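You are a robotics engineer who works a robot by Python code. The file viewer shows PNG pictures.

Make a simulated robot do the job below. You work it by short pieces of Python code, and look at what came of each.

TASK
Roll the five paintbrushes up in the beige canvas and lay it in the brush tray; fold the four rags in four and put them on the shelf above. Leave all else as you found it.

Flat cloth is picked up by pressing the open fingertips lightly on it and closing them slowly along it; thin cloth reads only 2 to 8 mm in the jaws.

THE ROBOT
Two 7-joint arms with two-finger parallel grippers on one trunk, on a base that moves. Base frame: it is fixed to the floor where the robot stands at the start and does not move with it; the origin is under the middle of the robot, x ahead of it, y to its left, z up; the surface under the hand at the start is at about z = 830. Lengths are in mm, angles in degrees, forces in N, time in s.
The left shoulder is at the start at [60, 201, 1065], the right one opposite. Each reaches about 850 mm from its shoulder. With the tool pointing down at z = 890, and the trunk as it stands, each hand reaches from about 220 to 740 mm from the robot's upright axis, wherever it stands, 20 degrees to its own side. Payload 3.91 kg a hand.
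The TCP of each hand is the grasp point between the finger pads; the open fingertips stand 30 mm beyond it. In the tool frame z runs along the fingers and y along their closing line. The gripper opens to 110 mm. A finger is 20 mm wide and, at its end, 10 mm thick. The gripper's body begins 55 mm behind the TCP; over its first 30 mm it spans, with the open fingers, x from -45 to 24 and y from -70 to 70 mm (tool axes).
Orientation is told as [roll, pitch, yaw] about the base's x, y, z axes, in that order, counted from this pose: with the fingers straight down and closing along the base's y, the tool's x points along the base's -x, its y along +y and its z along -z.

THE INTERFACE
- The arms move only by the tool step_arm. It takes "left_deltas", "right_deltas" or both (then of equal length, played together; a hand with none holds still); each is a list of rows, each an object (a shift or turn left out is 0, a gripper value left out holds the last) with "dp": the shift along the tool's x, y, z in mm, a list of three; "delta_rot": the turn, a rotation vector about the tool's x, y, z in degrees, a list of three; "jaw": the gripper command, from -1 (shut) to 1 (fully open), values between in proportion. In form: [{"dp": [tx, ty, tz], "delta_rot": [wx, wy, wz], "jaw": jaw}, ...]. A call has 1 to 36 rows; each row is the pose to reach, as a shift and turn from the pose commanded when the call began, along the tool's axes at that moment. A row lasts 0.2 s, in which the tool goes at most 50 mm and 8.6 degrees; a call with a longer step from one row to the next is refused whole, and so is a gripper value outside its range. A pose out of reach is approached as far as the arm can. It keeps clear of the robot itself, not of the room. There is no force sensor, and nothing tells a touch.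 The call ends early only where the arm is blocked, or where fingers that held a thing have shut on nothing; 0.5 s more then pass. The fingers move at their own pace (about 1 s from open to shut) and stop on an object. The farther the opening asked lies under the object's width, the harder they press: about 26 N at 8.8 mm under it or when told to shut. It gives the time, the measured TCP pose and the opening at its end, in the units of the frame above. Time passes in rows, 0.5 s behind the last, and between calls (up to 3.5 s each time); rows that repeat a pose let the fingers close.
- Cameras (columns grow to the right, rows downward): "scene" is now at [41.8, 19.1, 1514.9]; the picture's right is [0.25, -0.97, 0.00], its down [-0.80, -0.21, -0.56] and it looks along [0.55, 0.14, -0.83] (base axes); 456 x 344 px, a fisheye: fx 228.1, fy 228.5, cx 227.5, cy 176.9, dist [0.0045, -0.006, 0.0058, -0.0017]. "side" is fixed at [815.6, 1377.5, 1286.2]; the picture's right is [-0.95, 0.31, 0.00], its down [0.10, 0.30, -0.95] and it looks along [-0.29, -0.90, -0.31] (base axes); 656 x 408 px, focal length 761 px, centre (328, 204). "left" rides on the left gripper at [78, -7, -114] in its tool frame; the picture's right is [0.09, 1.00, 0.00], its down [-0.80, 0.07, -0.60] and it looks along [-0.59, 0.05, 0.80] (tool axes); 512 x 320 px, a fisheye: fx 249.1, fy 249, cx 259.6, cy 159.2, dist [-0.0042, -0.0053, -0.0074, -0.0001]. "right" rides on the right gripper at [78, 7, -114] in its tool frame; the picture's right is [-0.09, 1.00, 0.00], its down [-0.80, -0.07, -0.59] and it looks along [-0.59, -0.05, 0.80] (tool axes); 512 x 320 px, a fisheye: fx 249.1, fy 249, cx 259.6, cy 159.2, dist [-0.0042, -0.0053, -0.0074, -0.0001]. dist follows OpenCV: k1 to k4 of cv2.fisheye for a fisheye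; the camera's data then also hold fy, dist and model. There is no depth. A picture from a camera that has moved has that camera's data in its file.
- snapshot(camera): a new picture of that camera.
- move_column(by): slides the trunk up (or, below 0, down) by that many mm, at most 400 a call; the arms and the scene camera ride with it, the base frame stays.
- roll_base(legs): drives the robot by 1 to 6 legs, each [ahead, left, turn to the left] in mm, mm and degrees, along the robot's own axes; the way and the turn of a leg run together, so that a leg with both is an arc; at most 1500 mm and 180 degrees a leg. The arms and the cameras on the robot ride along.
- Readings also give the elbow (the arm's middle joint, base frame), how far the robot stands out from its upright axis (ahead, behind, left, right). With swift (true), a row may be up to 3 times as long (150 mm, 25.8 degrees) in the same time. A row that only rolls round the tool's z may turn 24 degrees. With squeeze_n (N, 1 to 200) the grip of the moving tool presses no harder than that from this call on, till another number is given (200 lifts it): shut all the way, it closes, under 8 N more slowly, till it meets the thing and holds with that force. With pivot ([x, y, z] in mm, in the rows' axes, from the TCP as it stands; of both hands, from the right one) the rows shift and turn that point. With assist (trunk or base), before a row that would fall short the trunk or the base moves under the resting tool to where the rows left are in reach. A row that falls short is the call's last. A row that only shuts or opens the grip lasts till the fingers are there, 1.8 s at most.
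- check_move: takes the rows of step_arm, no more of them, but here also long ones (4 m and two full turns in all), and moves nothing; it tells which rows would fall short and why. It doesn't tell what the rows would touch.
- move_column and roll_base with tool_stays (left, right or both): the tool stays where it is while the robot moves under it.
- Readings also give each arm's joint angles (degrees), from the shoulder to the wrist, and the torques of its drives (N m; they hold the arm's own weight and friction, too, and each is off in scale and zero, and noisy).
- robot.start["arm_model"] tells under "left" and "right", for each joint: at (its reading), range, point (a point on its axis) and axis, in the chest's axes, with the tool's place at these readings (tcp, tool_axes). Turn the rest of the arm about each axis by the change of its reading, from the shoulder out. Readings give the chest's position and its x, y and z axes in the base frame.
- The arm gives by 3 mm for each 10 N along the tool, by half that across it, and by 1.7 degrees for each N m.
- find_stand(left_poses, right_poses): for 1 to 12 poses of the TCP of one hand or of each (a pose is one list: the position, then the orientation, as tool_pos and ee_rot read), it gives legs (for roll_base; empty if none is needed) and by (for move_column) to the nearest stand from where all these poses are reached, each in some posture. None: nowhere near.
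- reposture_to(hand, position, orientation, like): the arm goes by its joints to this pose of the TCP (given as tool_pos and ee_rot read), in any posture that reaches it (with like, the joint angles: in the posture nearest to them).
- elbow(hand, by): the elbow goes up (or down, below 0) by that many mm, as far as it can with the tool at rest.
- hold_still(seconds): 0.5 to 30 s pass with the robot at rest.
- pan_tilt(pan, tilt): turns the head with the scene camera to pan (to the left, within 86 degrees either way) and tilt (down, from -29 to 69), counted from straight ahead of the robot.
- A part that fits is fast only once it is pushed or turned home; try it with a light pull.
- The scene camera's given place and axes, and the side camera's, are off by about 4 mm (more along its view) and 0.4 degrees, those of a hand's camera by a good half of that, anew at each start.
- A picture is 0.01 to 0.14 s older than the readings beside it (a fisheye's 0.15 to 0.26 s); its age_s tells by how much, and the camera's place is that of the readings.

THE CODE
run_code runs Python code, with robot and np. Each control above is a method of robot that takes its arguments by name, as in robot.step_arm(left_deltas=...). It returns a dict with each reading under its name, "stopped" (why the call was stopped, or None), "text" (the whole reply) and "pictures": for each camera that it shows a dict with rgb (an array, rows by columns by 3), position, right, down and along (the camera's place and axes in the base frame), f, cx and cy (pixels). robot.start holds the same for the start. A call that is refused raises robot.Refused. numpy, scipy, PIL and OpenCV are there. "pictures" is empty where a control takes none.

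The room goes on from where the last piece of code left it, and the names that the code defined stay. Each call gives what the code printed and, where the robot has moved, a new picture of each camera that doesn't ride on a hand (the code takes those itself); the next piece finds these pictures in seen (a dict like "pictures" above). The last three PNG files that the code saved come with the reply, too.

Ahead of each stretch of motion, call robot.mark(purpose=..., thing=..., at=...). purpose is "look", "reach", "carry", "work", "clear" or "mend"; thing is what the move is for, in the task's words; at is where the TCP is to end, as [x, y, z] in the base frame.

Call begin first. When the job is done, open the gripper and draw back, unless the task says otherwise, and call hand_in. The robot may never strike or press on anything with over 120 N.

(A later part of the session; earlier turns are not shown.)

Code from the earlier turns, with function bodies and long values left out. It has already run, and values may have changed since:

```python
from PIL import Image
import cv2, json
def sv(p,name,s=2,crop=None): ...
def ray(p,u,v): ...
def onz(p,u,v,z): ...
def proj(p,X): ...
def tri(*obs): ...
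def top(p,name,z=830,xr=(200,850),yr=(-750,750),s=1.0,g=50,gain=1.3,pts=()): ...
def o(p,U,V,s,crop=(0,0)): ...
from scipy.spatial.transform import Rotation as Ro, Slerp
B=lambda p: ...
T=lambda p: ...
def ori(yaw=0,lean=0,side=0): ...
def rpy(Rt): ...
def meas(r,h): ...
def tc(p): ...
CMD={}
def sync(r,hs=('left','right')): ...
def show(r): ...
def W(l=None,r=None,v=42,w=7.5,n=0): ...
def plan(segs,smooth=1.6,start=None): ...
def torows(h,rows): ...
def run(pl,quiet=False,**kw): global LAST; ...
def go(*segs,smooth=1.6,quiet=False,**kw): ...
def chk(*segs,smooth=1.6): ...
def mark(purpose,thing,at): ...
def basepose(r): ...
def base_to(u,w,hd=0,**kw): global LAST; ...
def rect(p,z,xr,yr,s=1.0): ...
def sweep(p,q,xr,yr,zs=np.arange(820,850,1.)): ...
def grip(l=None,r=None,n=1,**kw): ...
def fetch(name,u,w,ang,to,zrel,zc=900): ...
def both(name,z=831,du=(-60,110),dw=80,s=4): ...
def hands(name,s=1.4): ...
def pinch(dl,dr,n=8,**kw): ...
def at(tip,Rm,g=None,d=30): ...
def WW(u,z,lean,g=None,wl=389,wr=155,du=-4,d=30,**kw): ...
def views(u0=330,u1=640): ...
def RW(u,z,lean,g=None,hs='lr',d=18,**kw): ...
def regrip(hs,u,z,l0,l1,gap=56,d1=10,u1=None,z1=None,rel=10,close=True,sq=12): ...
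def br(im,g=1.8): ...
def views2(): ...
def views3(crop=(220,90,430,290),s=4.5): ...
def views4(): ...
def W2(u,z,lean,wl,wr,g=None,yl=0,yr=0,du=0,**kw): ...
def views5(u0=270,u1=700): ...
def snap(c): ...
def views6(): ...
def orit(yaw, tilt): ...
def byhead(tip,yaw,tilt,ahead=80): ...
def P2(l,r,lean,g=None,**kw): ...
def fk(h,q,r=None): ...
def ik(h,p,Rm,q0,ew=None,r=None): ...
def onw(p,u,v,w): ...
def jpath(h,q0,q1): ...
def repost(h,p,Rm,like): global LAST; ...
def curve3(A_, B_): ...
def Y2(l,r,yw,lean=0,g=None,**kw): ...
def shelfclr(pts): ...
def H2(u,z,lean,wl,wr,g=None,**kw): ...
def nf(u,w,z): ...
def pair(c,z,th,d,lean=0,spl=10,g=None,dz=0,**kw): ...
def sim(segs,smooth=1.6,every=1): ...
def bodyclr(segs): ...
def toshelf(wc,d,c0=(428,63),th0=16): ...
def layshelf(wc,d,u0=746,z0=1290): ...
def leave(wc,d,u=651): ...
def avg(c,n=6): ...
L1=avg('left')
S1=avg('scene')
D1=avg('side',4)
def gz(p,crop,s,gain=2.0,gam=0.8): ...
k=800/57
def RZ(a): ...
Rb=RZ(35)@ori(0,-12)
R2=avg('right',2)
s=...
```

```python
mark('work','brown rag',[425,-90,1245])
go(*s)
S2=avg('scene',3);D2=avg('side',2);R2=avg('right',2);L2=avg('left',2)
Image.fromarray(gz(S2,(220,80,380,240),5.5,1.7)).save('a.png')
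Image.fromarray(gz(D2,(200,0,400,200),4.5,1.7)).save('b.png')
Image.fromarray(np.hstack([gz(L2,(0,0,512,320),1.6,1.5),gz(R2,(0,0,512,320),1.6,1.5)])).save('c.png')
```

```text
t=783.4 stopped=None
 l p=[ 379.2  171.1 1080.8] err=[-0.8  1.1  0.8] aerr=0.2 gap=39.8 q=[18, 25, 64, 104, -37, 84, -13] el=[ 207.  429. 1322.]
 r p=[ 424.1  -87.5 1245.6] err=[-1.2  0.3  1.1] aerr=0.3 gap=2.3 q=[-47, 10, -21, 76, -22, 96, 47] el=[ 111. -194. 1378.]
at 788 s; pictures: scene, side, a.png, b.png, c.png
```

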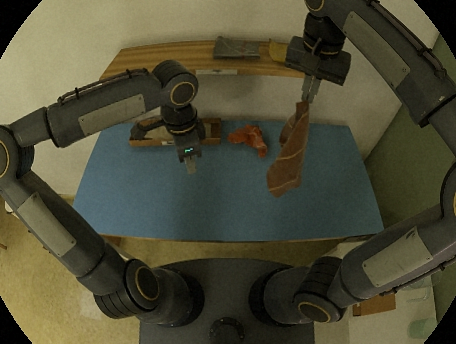

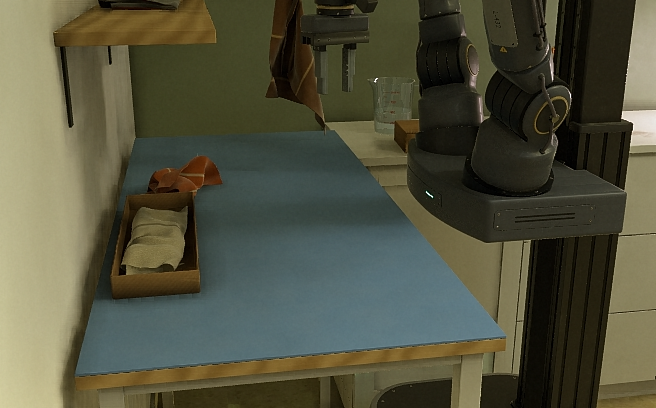

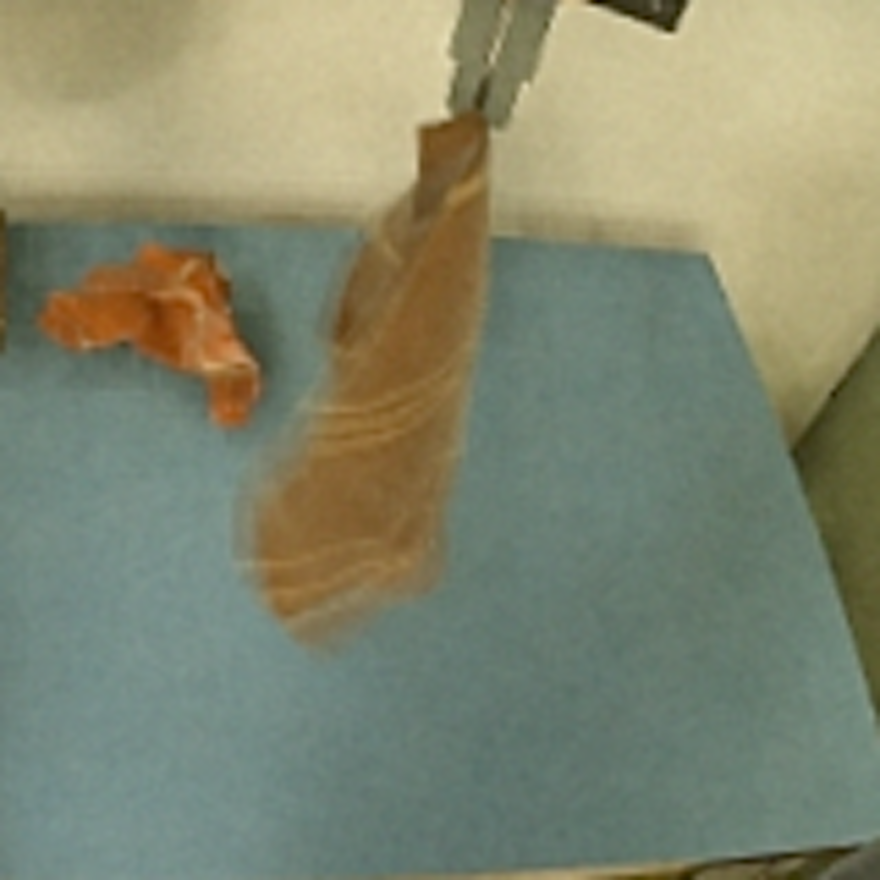

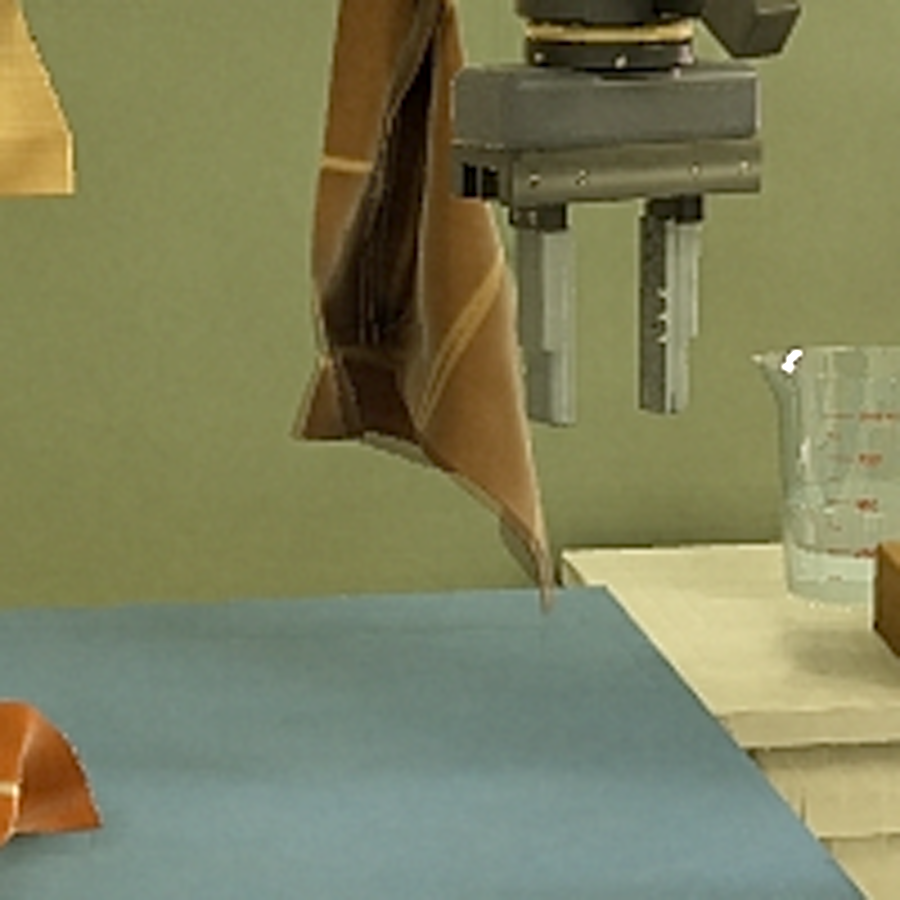

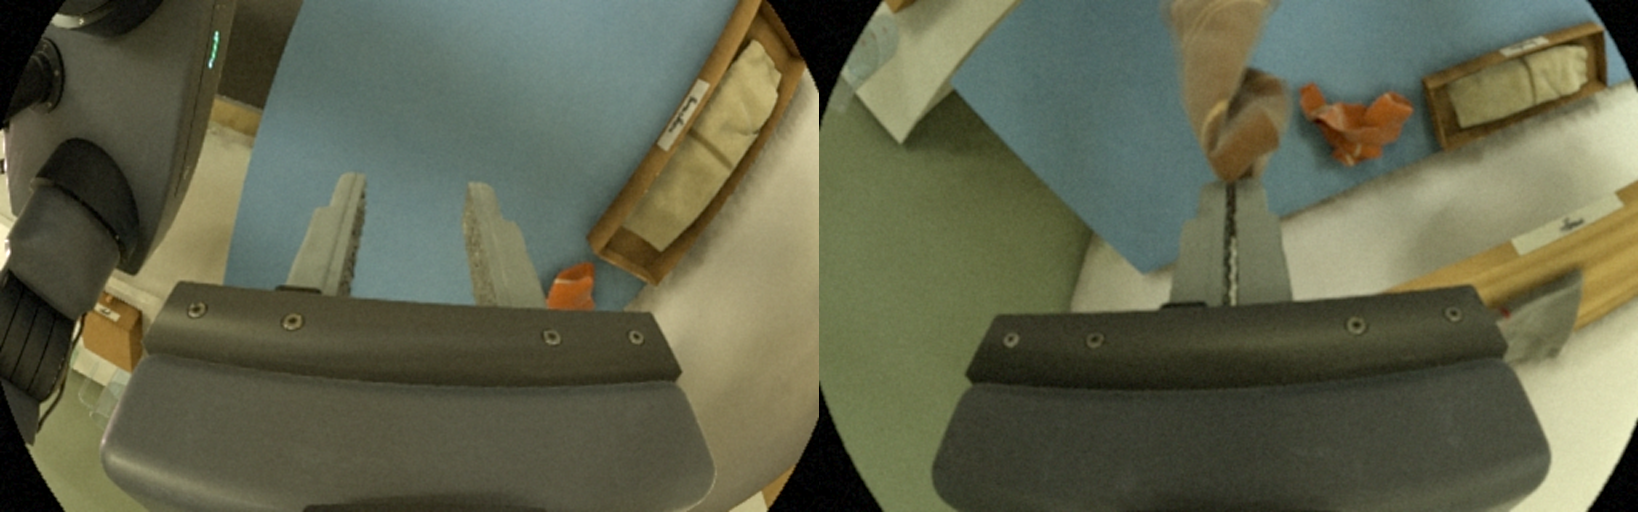

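```python
S2=snap('scene');D2=snap('side');R2=snap('right')
Image.fromarray(gz(S2,(240,85,350,205),8,1.7)).save('a.png')
Image.fromarray(gz(D2,(240,0,360,150),6.5,1.7)).save('b.png')
Image.fromarray(gz(R2,(180,0,340,140),6,1.5)).save('c.png')
```

```text
at 790 s; pictures: a.png, b.png, c.png
```

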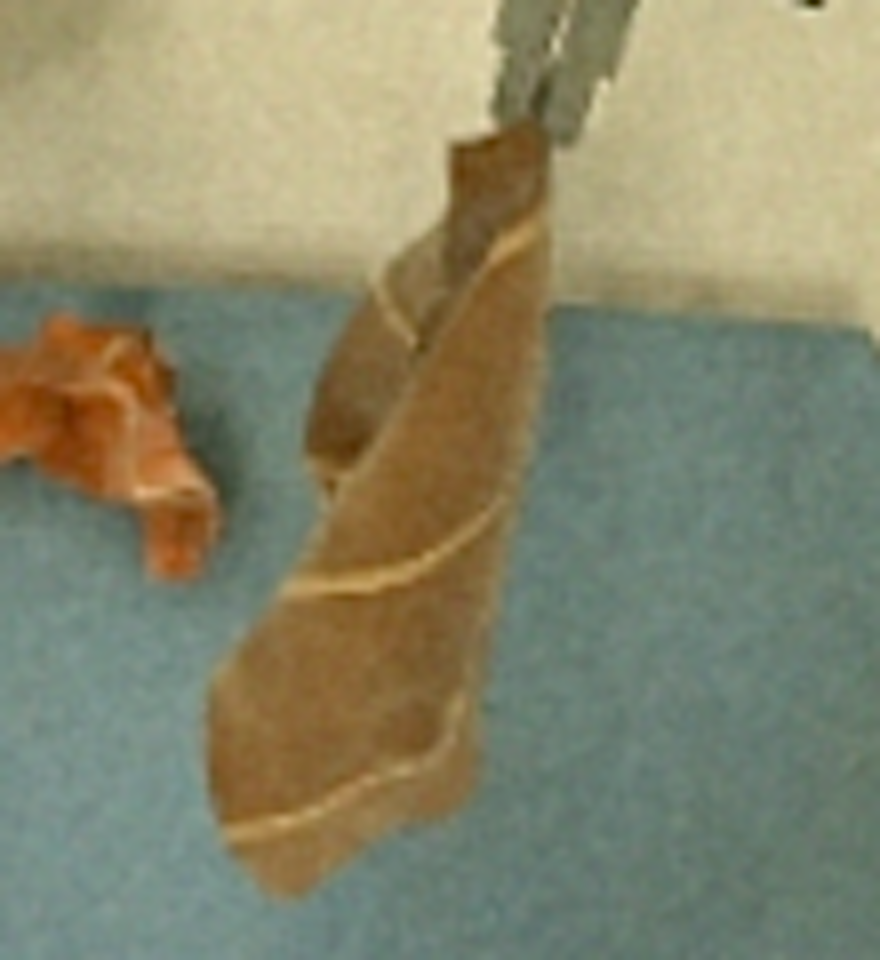

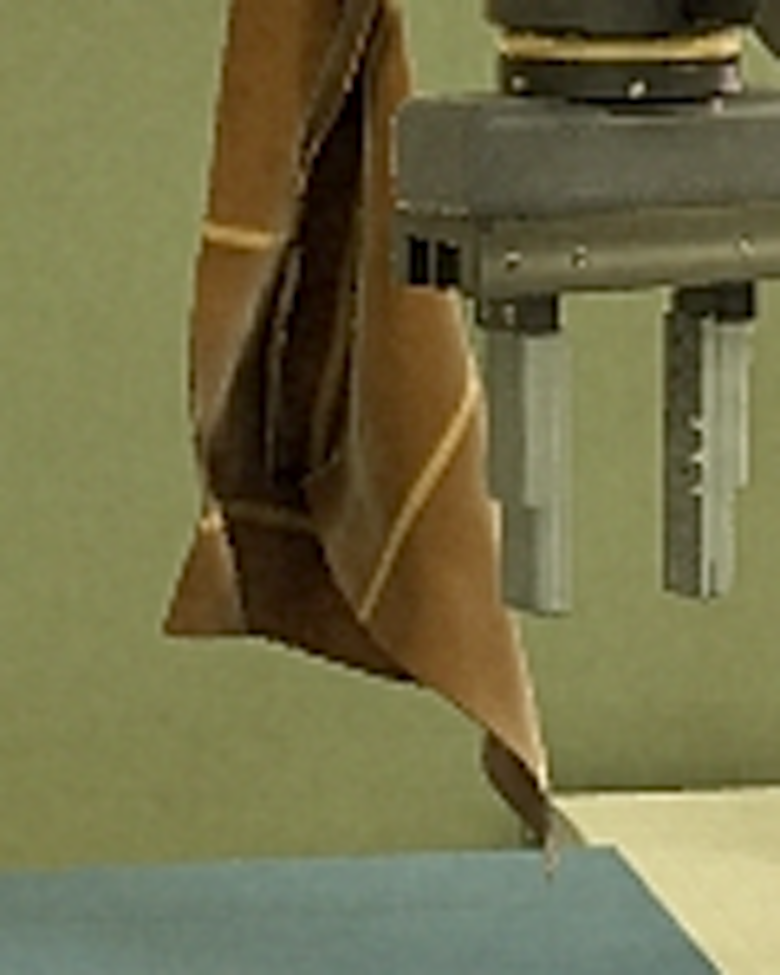

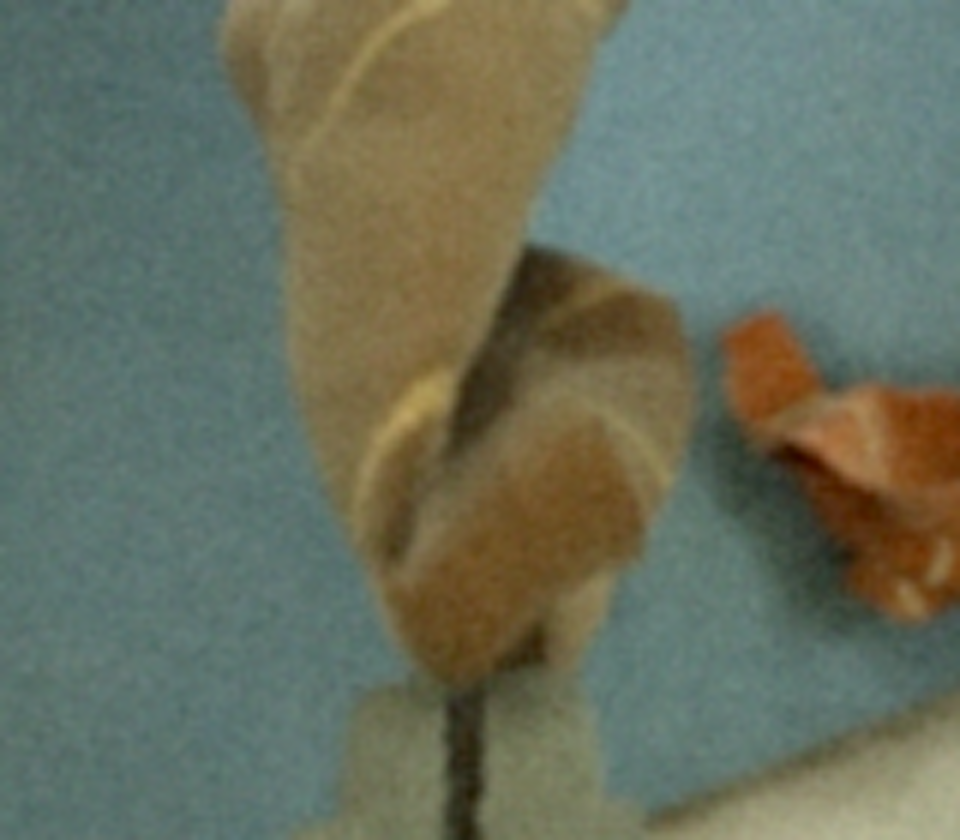

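```python
oD=lambda U,V:o(D2,U,V,6.5,(240,0));oS=lambda U,V:o(S2,U,V,8,(240,85));oR=lambda U,V:o(R2,U,V,6,(180,0))
print('stripe end',tri(oD(205,522),oS(312,460)))
print('corner',tri(oD(163,632),oS(330,505)), onw(*oD(163,632),-70).round(),onw(*oD(163,632),-90).round())
print('mid stripe end',tri(oD(280,240),oS(375,280),oR(670,490)))
print('bottom',tri(oD(548,880),oS(295,897)))
print('mid stripe other end',onw(*oD(365,615),-50).round())
print('fold pt',tri(oD(245,632),oR(680,300)))
```

```text
stripe end (array([ 461.7,  -58.5, 1040.7]), [[-0.1, -0.1], [-0.0, 0.1]])
corner (array([ 473.6,  -73.6, 1003.8]), [[0.1, 0.1], [0.0, -0.0]]) [ 474.  -70. 1005.] [ 472.  -90. 1001.]
mid stripe end (array([ 446.9,  -63.4, 1132.8]), [[-5.6, -3.8], [1.4, 1.9], [1.3, -10.5]])
bottom (array([355. , -60.3, 923. ]), [[-0.8, -0.5], [-0.2, 0.7]])
mid stripe other end [ 413.  -50. 1011.]
fold pt (array([ 462.6,  -58.2, 1011.6]), [[-6.4, -2.6], [-2.9, -9.3]])
at 790 s; pictures: none, as the robot has not moved
```

```python
Lh=lambda spl,th=90:RZ(th)@ori(-180,spl)
s=[W(l=at([406,50,1002],Lh(78),52),r=at([440,-70,1215],ori(90,-10),0),w=6)]
chk(*s);sim(s,every=4)
```

```text
21 rows: every row is in reach
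 0 | l tcp[380, 169, 1079] q=[19, 26, 64, 104, -36, 82, -14] e=0 el=[208, 431, 1321] sh=233 | r tcp[425, -88, 1245] q=[-47, 11, -21, 76, -22, 96, 45] e=0 el=[113, -193, 1378] sh=324
 4 | l tcp[386, 150, 1064] q=[32, 27, 73, 109, -32, 66, -21] e=0 el=[198, 461, 1307] sh=227 | r tcp[427, -84, 1245] q=[-45, 10, -19, 76, -22, 95, 23] e=0 el=[114, -195, 1378] sh=325
 8 | l tcp[391, 132, 1050] q=[43, 34, 80, 114, -31, 52, -29] e=0 el=[207, 499, 1270] sh=217 | r tcp[429, -80, 1245] q=[-44, 10, -17, 76, -22, 94, 0] e=0 el=[115, -197, 1377] sh=325
12 | l tcp[396, 113, 1035] q=[49, 46, 82, 118, -32, 41, -37] e=0 el=[229, 536, 1207] sh=210 | r tcp[431, -77, 1245] q=[-42, 10, -15, 76, -22, 94, -24] e=0 el=[117, -197, 1377] sh=324
16 | l tcp[402, 94, 1020] q=[52, 63, 82, 119, -35, 33, -47] e=0 el=[254, 558, 1113] sh=211 | r tcp[433, -73, 1245] q=[-40, 11, -13, 75, -21, 94, -47] e=0 el=[120, -198, 1376] sh=322
20 | l tcp[406, 79, 1008] q=[54, 79, 82, 118, -36, 32, -58] e=0 el=[265, 556, 1020] sh=225 | r tcp[435, -70, 1245] q=[-38, 11, -11, 75, -20, 94, -66] e=0 el=[123, -197, 1376] sh=320
at 790 s; pictures: scene, side
```

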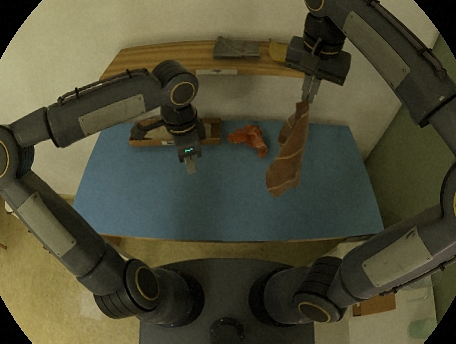

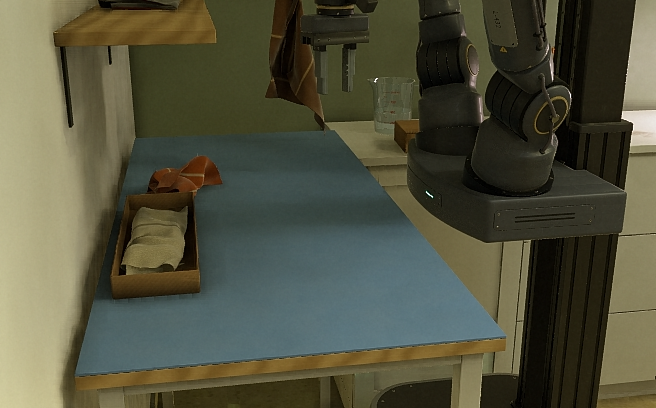

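```python
mark('reach','brown rag',[406,0,1012])
s=[W(l=at([406,50,1006],Lh(72),52),r=at([440,-70,1215],ori(90,-10),0),w=7)]
go(*s)
L2=snap('left');S2=snap('scene');D2=snap('side')
Image.fromarray(gz(S2,(220,85,330,205),8,1.7)).save('a.png')
Image.fromarray(gz(D2,(240,0,360,150),6.5,1.7)).save('b.png')
Image.fromarray(gz(L2,(90,20,430,250),4,1.6)).save('c.png')
```

```text
t=794.4 stopped=None
 l p=[ 405.7   79.3 1016.1] err=[-0.3  0.8  0.8] aerr=0.2 gap=52.5 q=[51, 69, 80, 118, -32, 31, -57] el=[ 267.  555. 1078.]
 r p=[ 434.5  -69.4 1245.2] err=[-0.3  0.6  0.7] aerr=0.1 gap=2.3 q=[-40, 11, -13, 75, -20, 94, -66] el=[ 120. -196. 1376.]
at 795 s; pictures: scene, side, a.png, b.png, c.png
```

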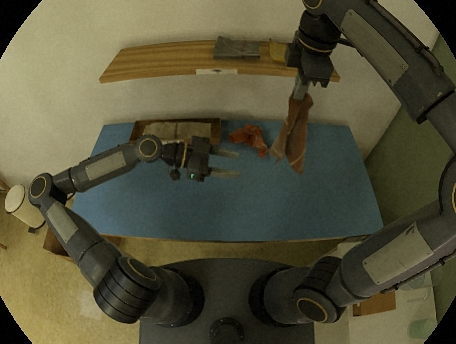

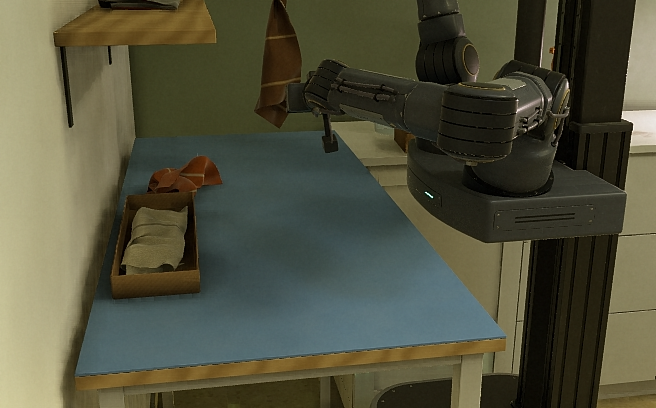

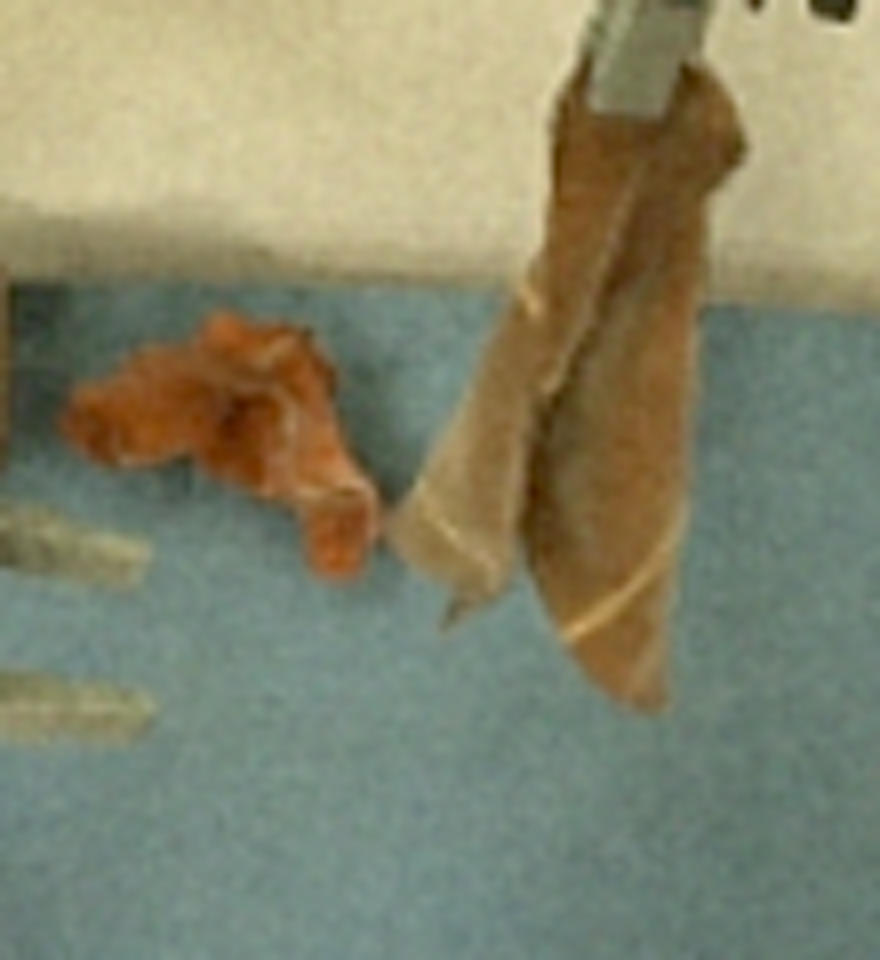

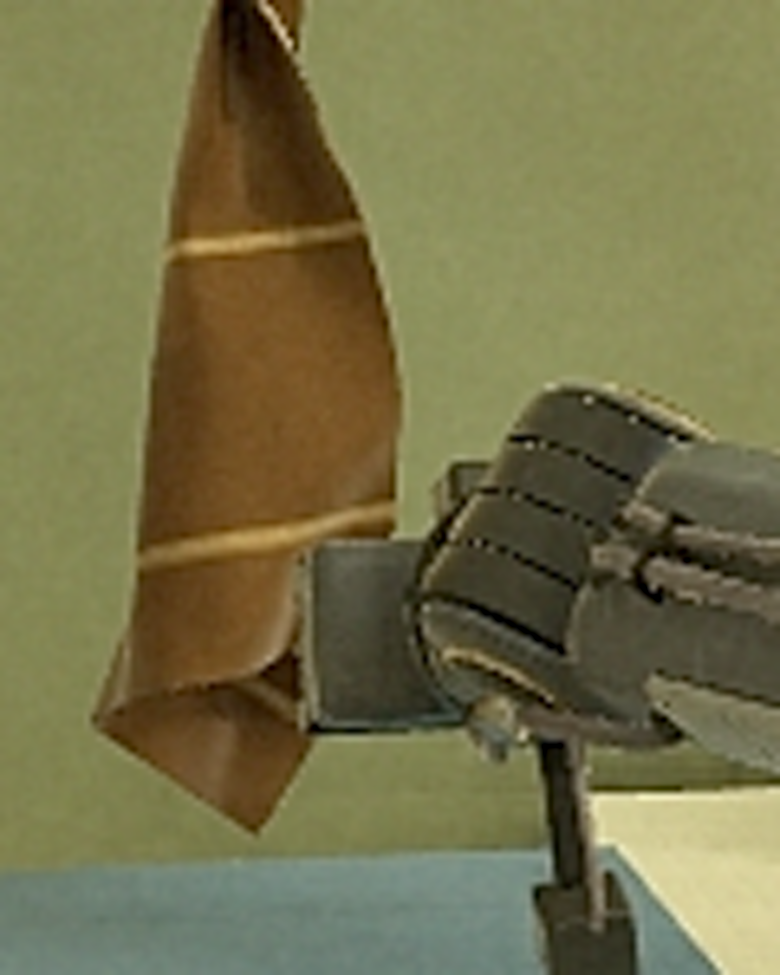

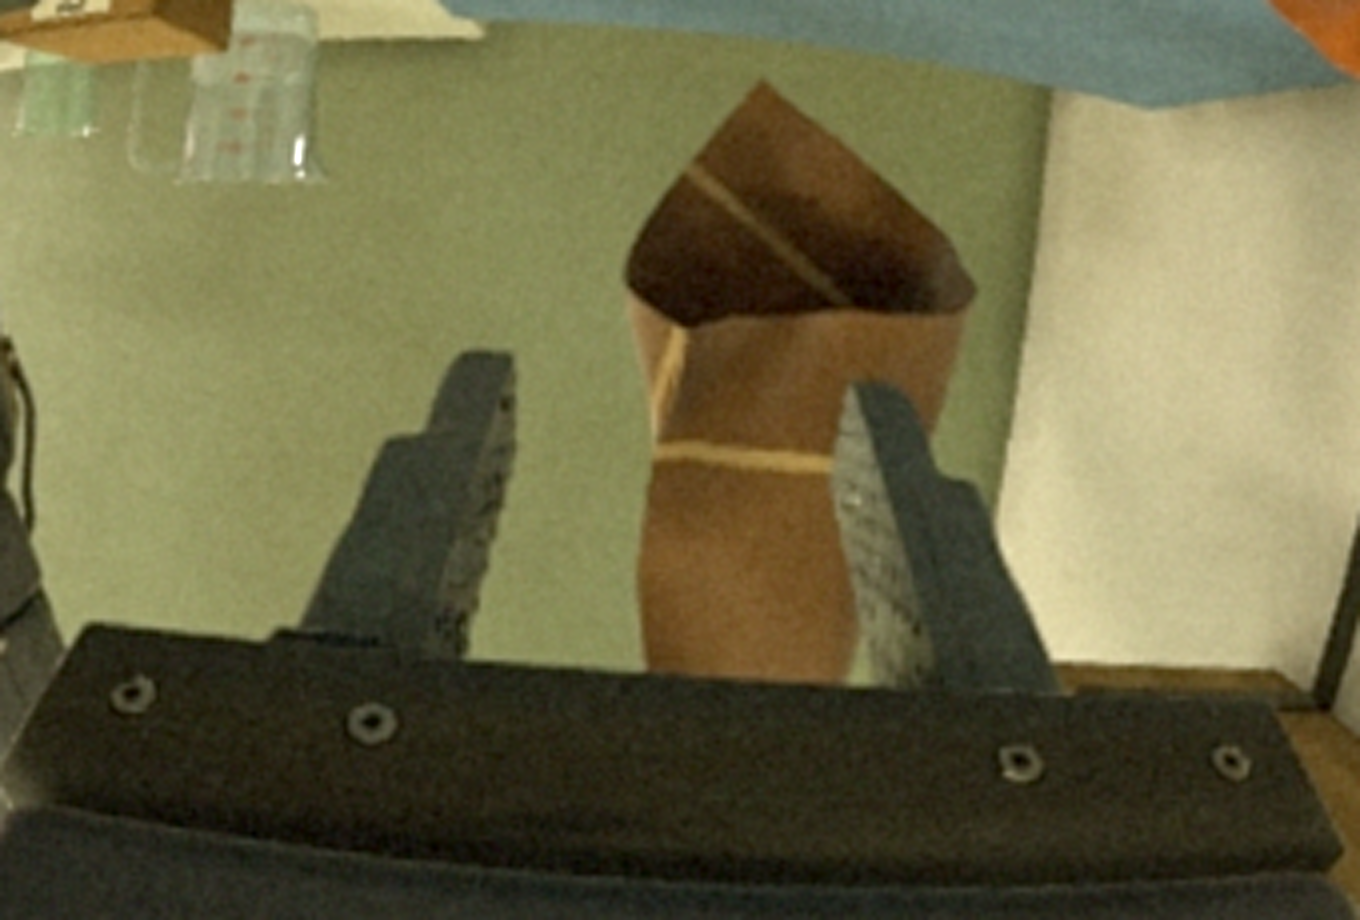

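```python
for i in range(3): L2=snap('left');S2=snap('scene')
D2=snap('side')
Image.fromarray(gz(S2,(260,130,320,185),14,1.7)).save('a.png')
Image.fromarray(gz(L2,(220,30,350,170),6,1.9)).save('c.png')
a=snap('left')['rgb'].astype(int);print(np.abs(cv2.blur((a-L2['rgb']).astype(np.float32),(5,5))).max())
```

```text
6.72
at 795 s; pictures: a.png, c.png
```

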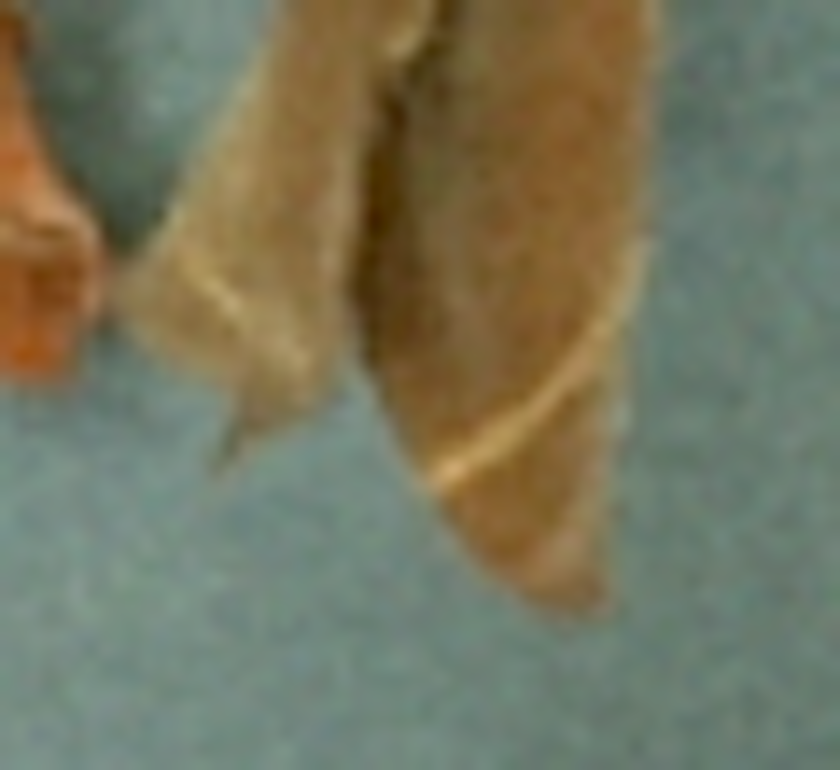

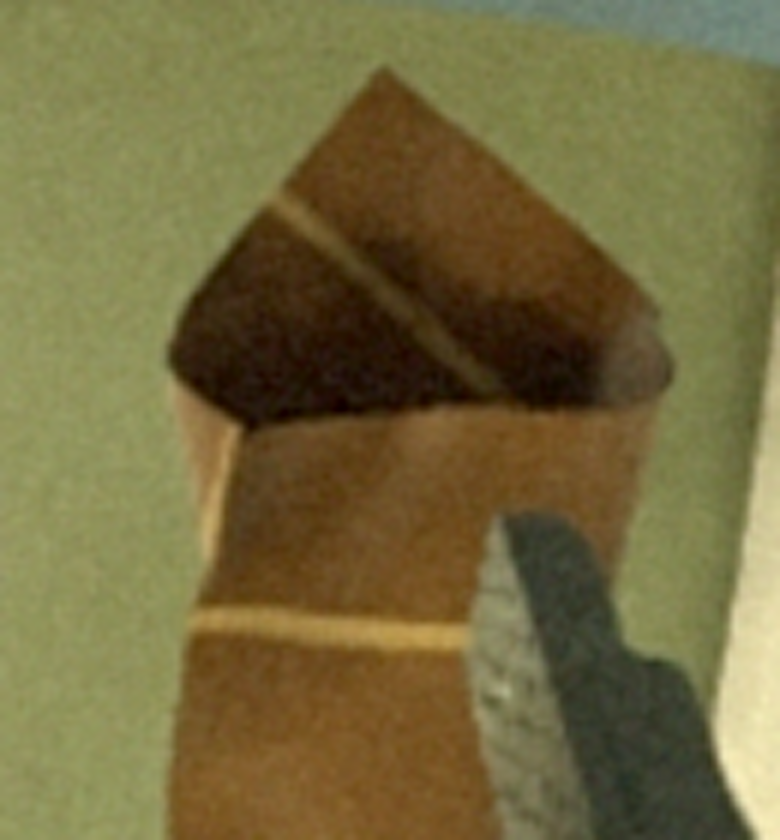

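```python
oL=lambda U,V:o(L2,U,V,6,(220,30));oS=lambda U,V:o(S2,U,V,14,(260,130));oD=lambda U,V:o(D2,U,V,6.5,(240,0))
print('corner',tri(oL(243,428),oS(213,475)))
print('stripe end',tri(oL(193,620),oS(318,378)),tri(oL(193,620),oD(395,513)))
print('edge mid',tri(oL(400,408),oS(235,385)),tri(oL(420,406),oD(250,675)))
print('edge far',tri(oL(655,402),oS(110,295)),tri(oL(655,402),oD(135,700)))
print('D',tri(oL(385,67),oS(590,618),oD(258,833)))
for u_ in (400,410,420,430,440):
    q=ray(*oL(243,428));p0=np.array(L2['position']);print(u_,(p0+q*(u_-p0[0])/q[0]).round()) if abs(q[0])>1e-3 else 0
print(L2['position'])
```

```text
corner (array([ 411.7,  -47.9, 1003.3]), [[3.2, 2.7], [0.1, 1.6]])
stripe end (array([ 406. ,  -60.9, 1041.2]), [[3.1, 2.6], [0.2, 1.7]]) (array([ 401.6,  -66.1, 1040. ]), [[-0.8, 0.2], [-0.4, 0.2]])
edge mid (array([439.3, -57. , 997.5]), [[2.6, 2.2], [0.2, 1.3]]) (array([444.4, -70.6, 992.7]), [[2.4, -2.2], [1.2, -1.4]])
edge far (array([476.3, -35.9, 987.4]), [[-0.5, -0.6], [-0.1, -0.3]]) (array([484.2, -56.4, 987.4]), [[0.8, -1.1], [0.3, -0.7]])
D (array([ 437.3, -152.7,  919.9]), [[-0.8, 1.1], [-0.2, 0.6], [-1.1, 0.3]])
400 [400. 164. 982.]
410 [ 410.  -98. 1005.]
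420 [ 420. -360. 1028.]
430 [ 430. -622. 1052.]
440 [ 440. -884. 1075.]
[398.19221782 211.50394245 977.8       ]
at 795 s; pictures: none, as the robot has not moved
```

```python
Rg=Lh(75,135)
s=[W(l=at([385,-5,1022],Lh(74,122),44)),W(l=at([398,-30,1021],Rg,42),v=20)]
chk(*s,W(l=at([428,-60,1010],Rg,42)));sim(s,every=3)
mark('reach','brown rag',[408,-40,1018])
go(*s)
L2=snap('left');S2=snap('scene');D2=snap('side')
Image.fromarray(gz(S2,(240,125,320,195),12,1.7)).save('a.png')
Image.fromarray(gz(L2,(130,20,390,250),4,1.8)).save('c.png')
```

```text
9 rows: every row is in reach
 0 | l tcp[403, 74, 1016] q=[51, 68, 79, 120, -32, 27, -55] e=0 el=[268, 554, 1087] sh=220
 3 | l tcp[380, 37, 1026] q=[36, 46, 64, 136, -13, -17, -54] e=0 el=[268, 496, 1221] sh=302
 6 | l tcp[376, -5, 1029] q=[7, 47, 55, 140, 16, -56, -59] e=0 el=[317, 389, 1256] sh=285
t=797.0 stopped=None
 l p=[ 376.4   -9.7 1029.5] err=[-1.1 -0.2  0.7] aerr=0.2 gap=43.4 q=[-6, 40, 42, 140, 16, -57, -47] el=[ 288.  350. 1300.]
 r p=[ 433.8  -70.4 1245.4] err=[-1.  -0.4  0.9] aerr=0.1 gap=2.3 q=[-40, 11, -13, 75, -20, 94, -66] el=[ 120. -196. 1376.]
at 797 s; pictures: scene, side, a.png, c.png
```

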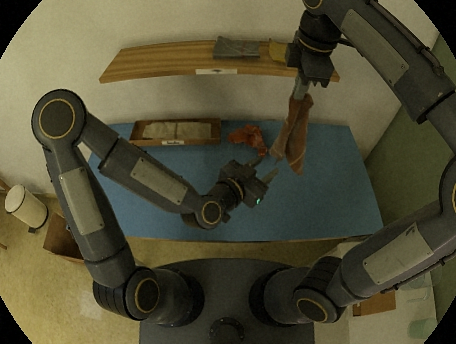

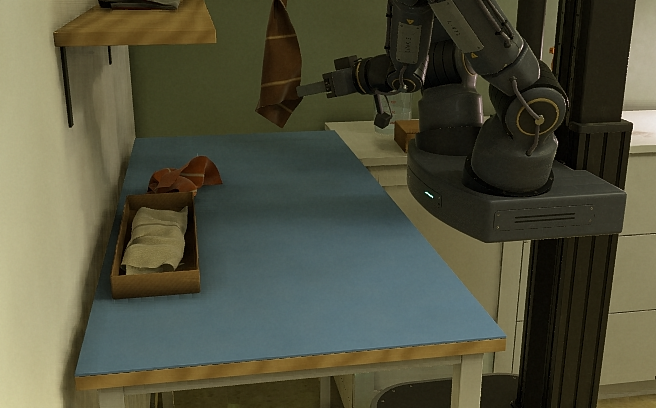

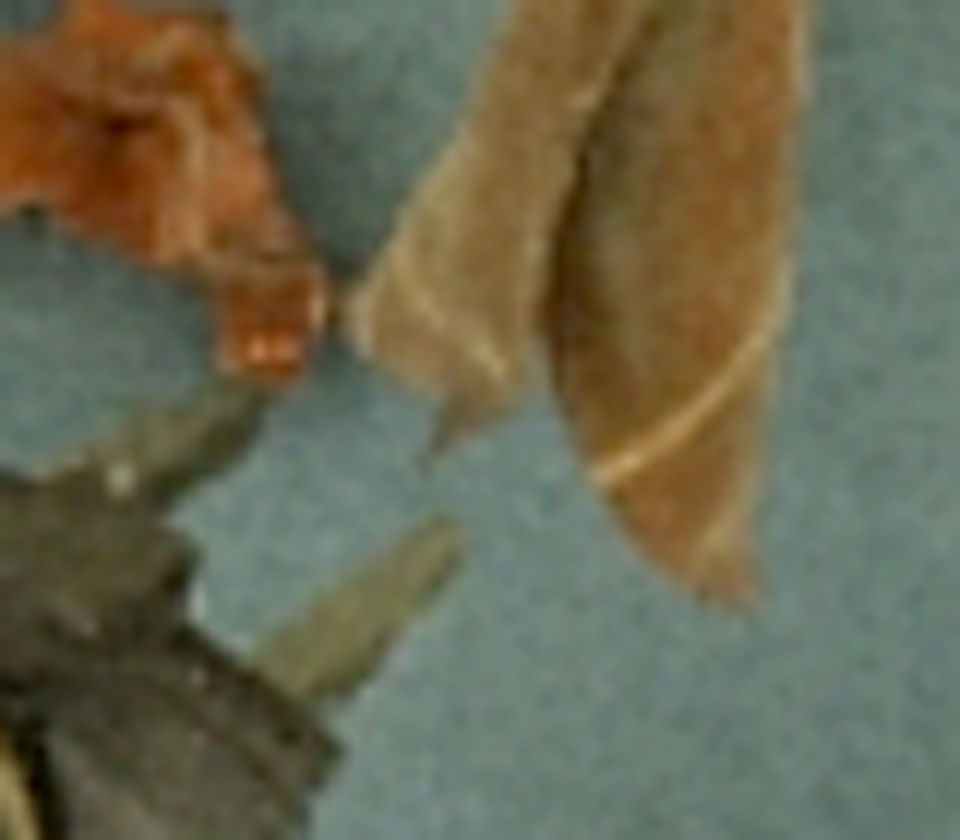

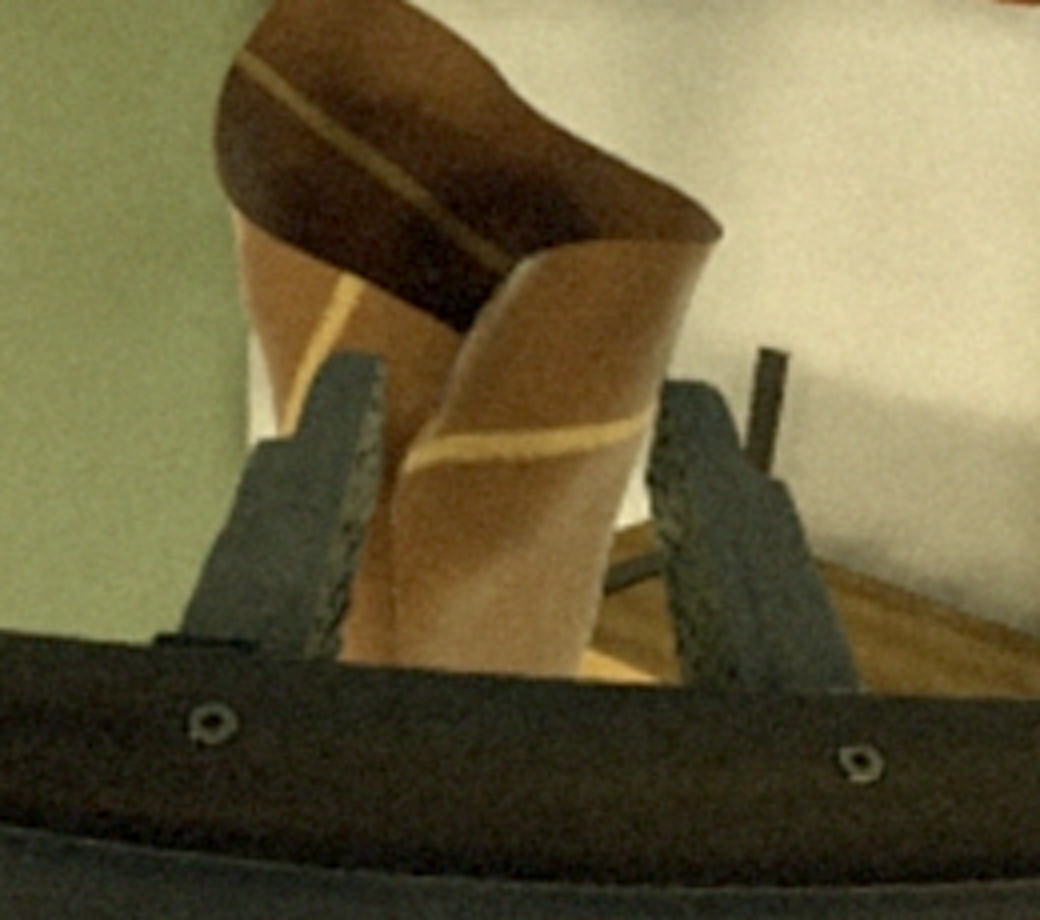

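```python
oL=lambda U,V:o(L2,U,V,4,(130,20));oS=lambda U,V:o(S2,U,V,12,(240,125))
p,Rm,_=CMD['left'];tip=p+30*Rm[:,2]
for nm,ob in[('corner',(oL(468,338),oS(425,468))),('stripe end',(oL(408,468),oS(515,390))),('edge',(oL(530,258),oS(440,398))),('far',(oL(720,237),oS(345,315)))]:
    X,e=tri(*ob);print(nm,X,e,'tool',(Rm.T@(X-tip)).round())
print(proj(L2,np.array([[410,-48,1004.],[403,-63,1041.]]))*4-np.array([130,20])*4)
```

```text
corner [ 405.9  -48.8 1013.7] [[4.6, 1.8], [0.9, 0.9]] tool [ 2. -8. 20.]
stripe end [ 406.1  -63.8 1042.1] [[4.0, 1.5], [0.9, 0.9]] tool [-28. -18.  23.]
edge [ 434.2  -59.5 1000.7] [[6.0, 2.4], [1.4, 1.3]] tool [ 8.  5. 50.]
far [469.5 -40.1 991.3] [[2.5, 0.9], [0.7, 0.4]] tool [14. 43. 63.]
[[508.61697754 291.07533166]
 [413.63013413 470.43198167]]
at 797 s; pictures: none, as the robot has not moved
```

```python
go(W(l=(p+Rm@np.array([-4,-3,46.]),Rm,42),v=14),smooth=1.0,quiet=True)
grip(l=0,n=2)
L2=snap('left');S2=snap('scene')
Image.fromarray(gz(S2,(240,105,330,195),9,1.7)).save('a.png')
Image.fromarray(gz(L2,(130,20,390,250),4,1.8)).save('c.png')
```

```text
t=800.3 stopped=None
 l p=[ 407.1  -43.9 1021. ] err=[-0.5 -0.1  0.3] aerr=0.4 gap=1.8 q=[-9, 46, 39, 131, 15, -55, -49] el=[ 312.  325. 1283.]
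 r p=[ 433.8  -70.5 1245.4] err=[-1.  -0.5  0.9] aerr=0.2 gap=2.3 q=[-40, 11, -13, 75, -20, 94, -66] el=[ 120. -197. 1376.]
at 802 s; pictures: scene, side, a.png, c.png
```

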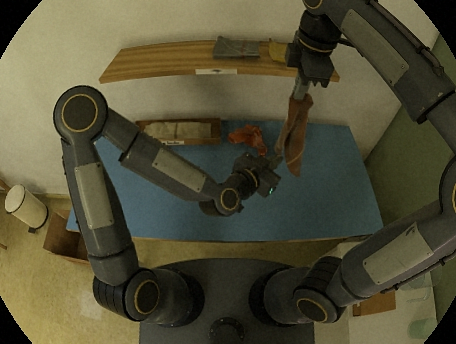

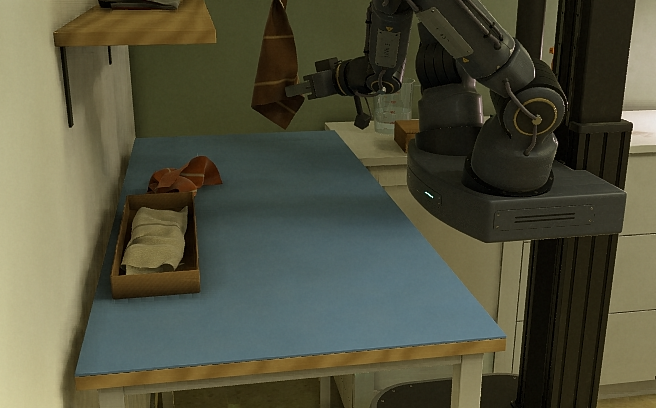

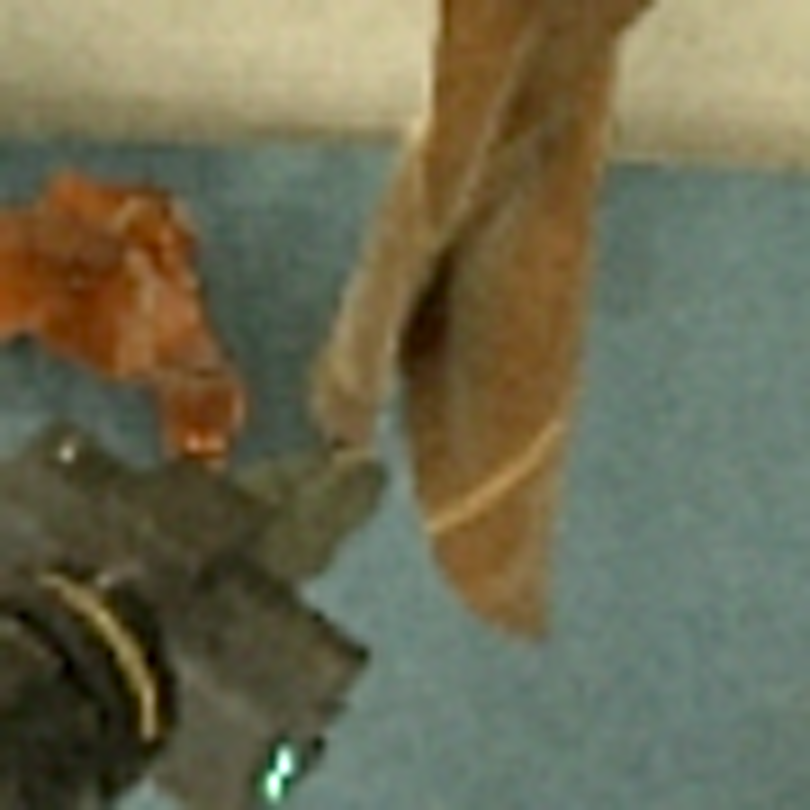

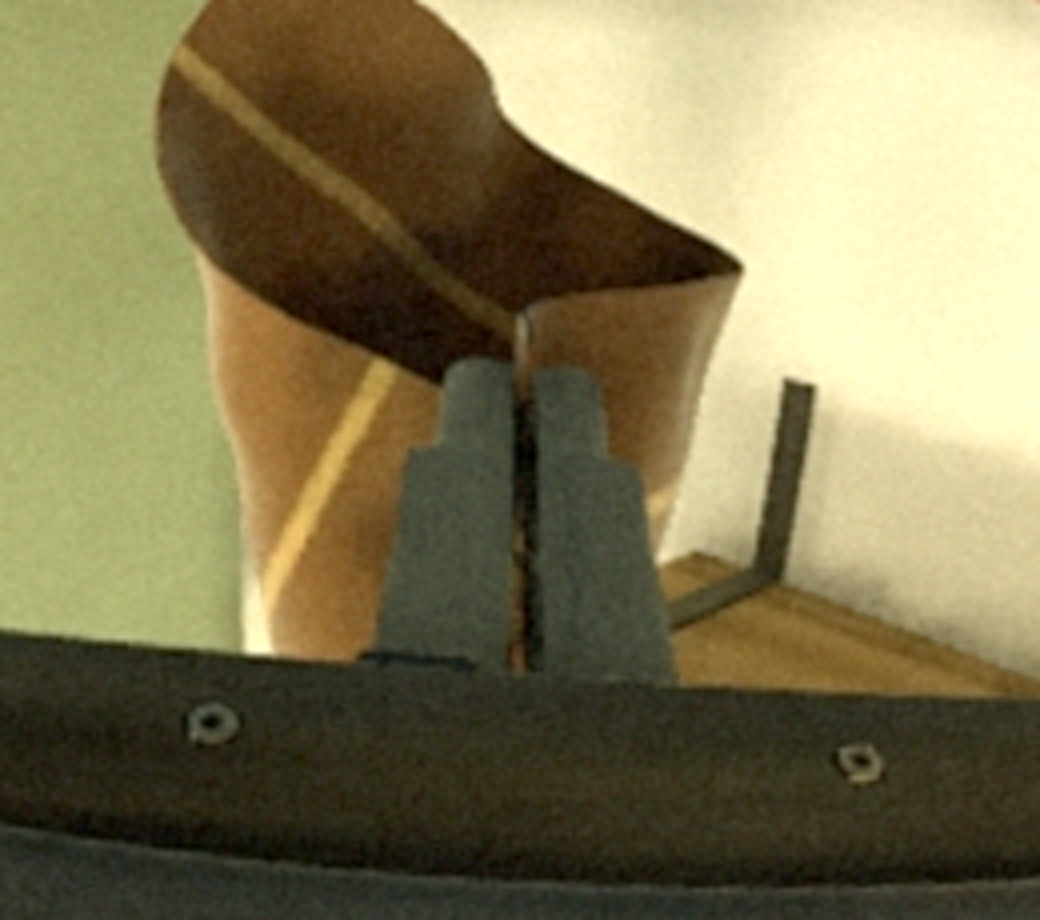

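```python
Rh=lambda spl,th=90:RZ(th)@ori(0,-spl)
s=[W(l=at([425,10,1030],Lh(62,118),0),r=at([430,-60,1208],RZ(0)@Ro.from_euler('y',-8,degrees=True).as_matrix()@Rh(8),0),v=30),
   W(l=at([405,110,1085],Lh(35,98),0),r=at([405,-55,1185],Rh(20),0),v=30),
   W(l=at([370,168,1130],Lh(12,90),0),r=at([370,-37,1130],Rh(30),0),v=30)]
chk(*s);sim(s,every=2)
pl=plan(s);print([round(float(np.linalg.norm((a[0]+30*a[1][:,2])-(b[0]+30*b[1][:,2])))) for a,b in zip(pl['left'],pl['right'])])
```

```text
13 rows: every row is in reach
 0 | l tcp[408, -36, 1023] q=[-7, 44, 40, 131, 14, -50, -49] e=0 el=[305, 338, 1287] sh=301 | r tcp[434, -69, 1244] q=[-39, 11, -13, 75, -19, 94, -66] e=0 el=[122, -197, 1376] sh=320
 2 | l tcp[411, 11, 1037] q=[10, 32, 47, 130, 6, -21, -49] e=0 el=[248, 410, 1308] sh=290 | r tcp[429, -66, 1240] q=[-38, 10, -13, 76, -14, 92, -68] e=0 el=[117, -203, 1375] sh=317
 4 | l tcp[410, 55, 1059] q=[25, 24, 56, 124, 5, 10, -53] e=0 el=[193, 442, 1321] sh=253 | r tcp[421, -64, 1232] q=[-36, 9, -14, 78, -9, 91, -69] e=0 el=[112, -209, 1374] sh=309
 6 | l tcp[406, 94, 1087] q=[29, 16, 57, 115, 4, 36, -56] e=0 el=[155, 435, 1339] sh=231 | r tcp[412, -65, 1222] q=[-34, 8, -15, 81, -3, 91, -71] e=0 el=[108, -214, 1373] sh=297
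 8 | l tcp[399, 131, 1114] q=[27, 14, 56, 105, -2, 57, -55] e=0 el=[141, 427, 1347] sh=231 | r tcp[401, -64, 1207] q=[-32, 6, -16, 85, 2, 89, -74] e=0 el=[101, -220, 1372] sh=283
10 | l tcp[381, 159, 1143] q=[23, 11, 56, 99, -10, 74, -52] e=0 el=[130, 418, 1354] sh=261 | r tcp[382, -56, 1175] q=[-30, 2, -16, 95, 7, 81, -77] e=0 el=[81, -232, 1369] sh=270
12 | l tcp[370, 174, 1159] q=[20, 10, 56, 96, -15, 83, -51] e=0 el=[128, 414, 1356] sh=280 | r tcp[370, -52, 1156] q=[-30, 0, -17, 101, 10, 77, -80] e=0 el=[71, -238, 1367] sh=265
[200, 195, 192, 189, 184, 182, 183, 187, 190, 190, 194, 202, 205]
at 802 s; pictures: scene, side
```

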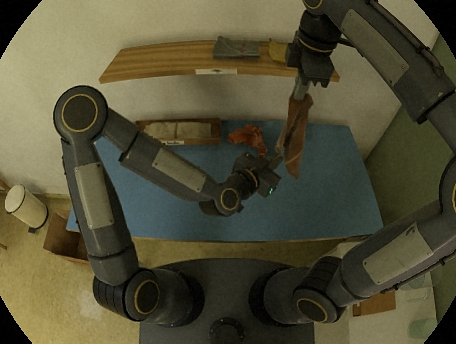

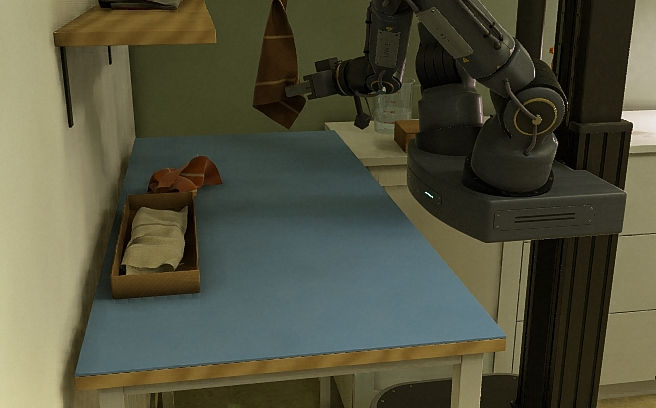

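```python
mark('work','brown rag',[370,65,1158])
go(*s)
L2=snap('left');S2=snap('scene');D2=snap('side');R2=snap('right')
Image.fromarray(gz(S2,(160,110,310,240),7,1.7)).save('a.png')
Image.fromarray(gz(D2,(270,0,410,200),4.5,1.7)).save('b.png')
Image.fromarray(np.hstack([gz(L2,(0,0,512,320),1.6,1.6),gz(R2,(0,0,512,320),1.6,1.6)])).save('c.png')
```

```text
t=805.0 stopped=None
 l p=[ 369.3  173.6 1160.3] err=[-0.7 -0.6  1. ] aerr=0.1 gap=1.8 q=[23, 12, 62, 96, -17, 84, -49] el=[ 134.  421. 1352.]
 r p=[ 369.4  -52.  1156.6] err=[-0.6  0.   0.6] aerr=0.3 gap=2.3 q=[-28, 0, -16, 101, 10, 77, -80] el=[  69. -237. 1367.]
at 807 s; pictures: scene, side, a.png, b.png, c.png
```

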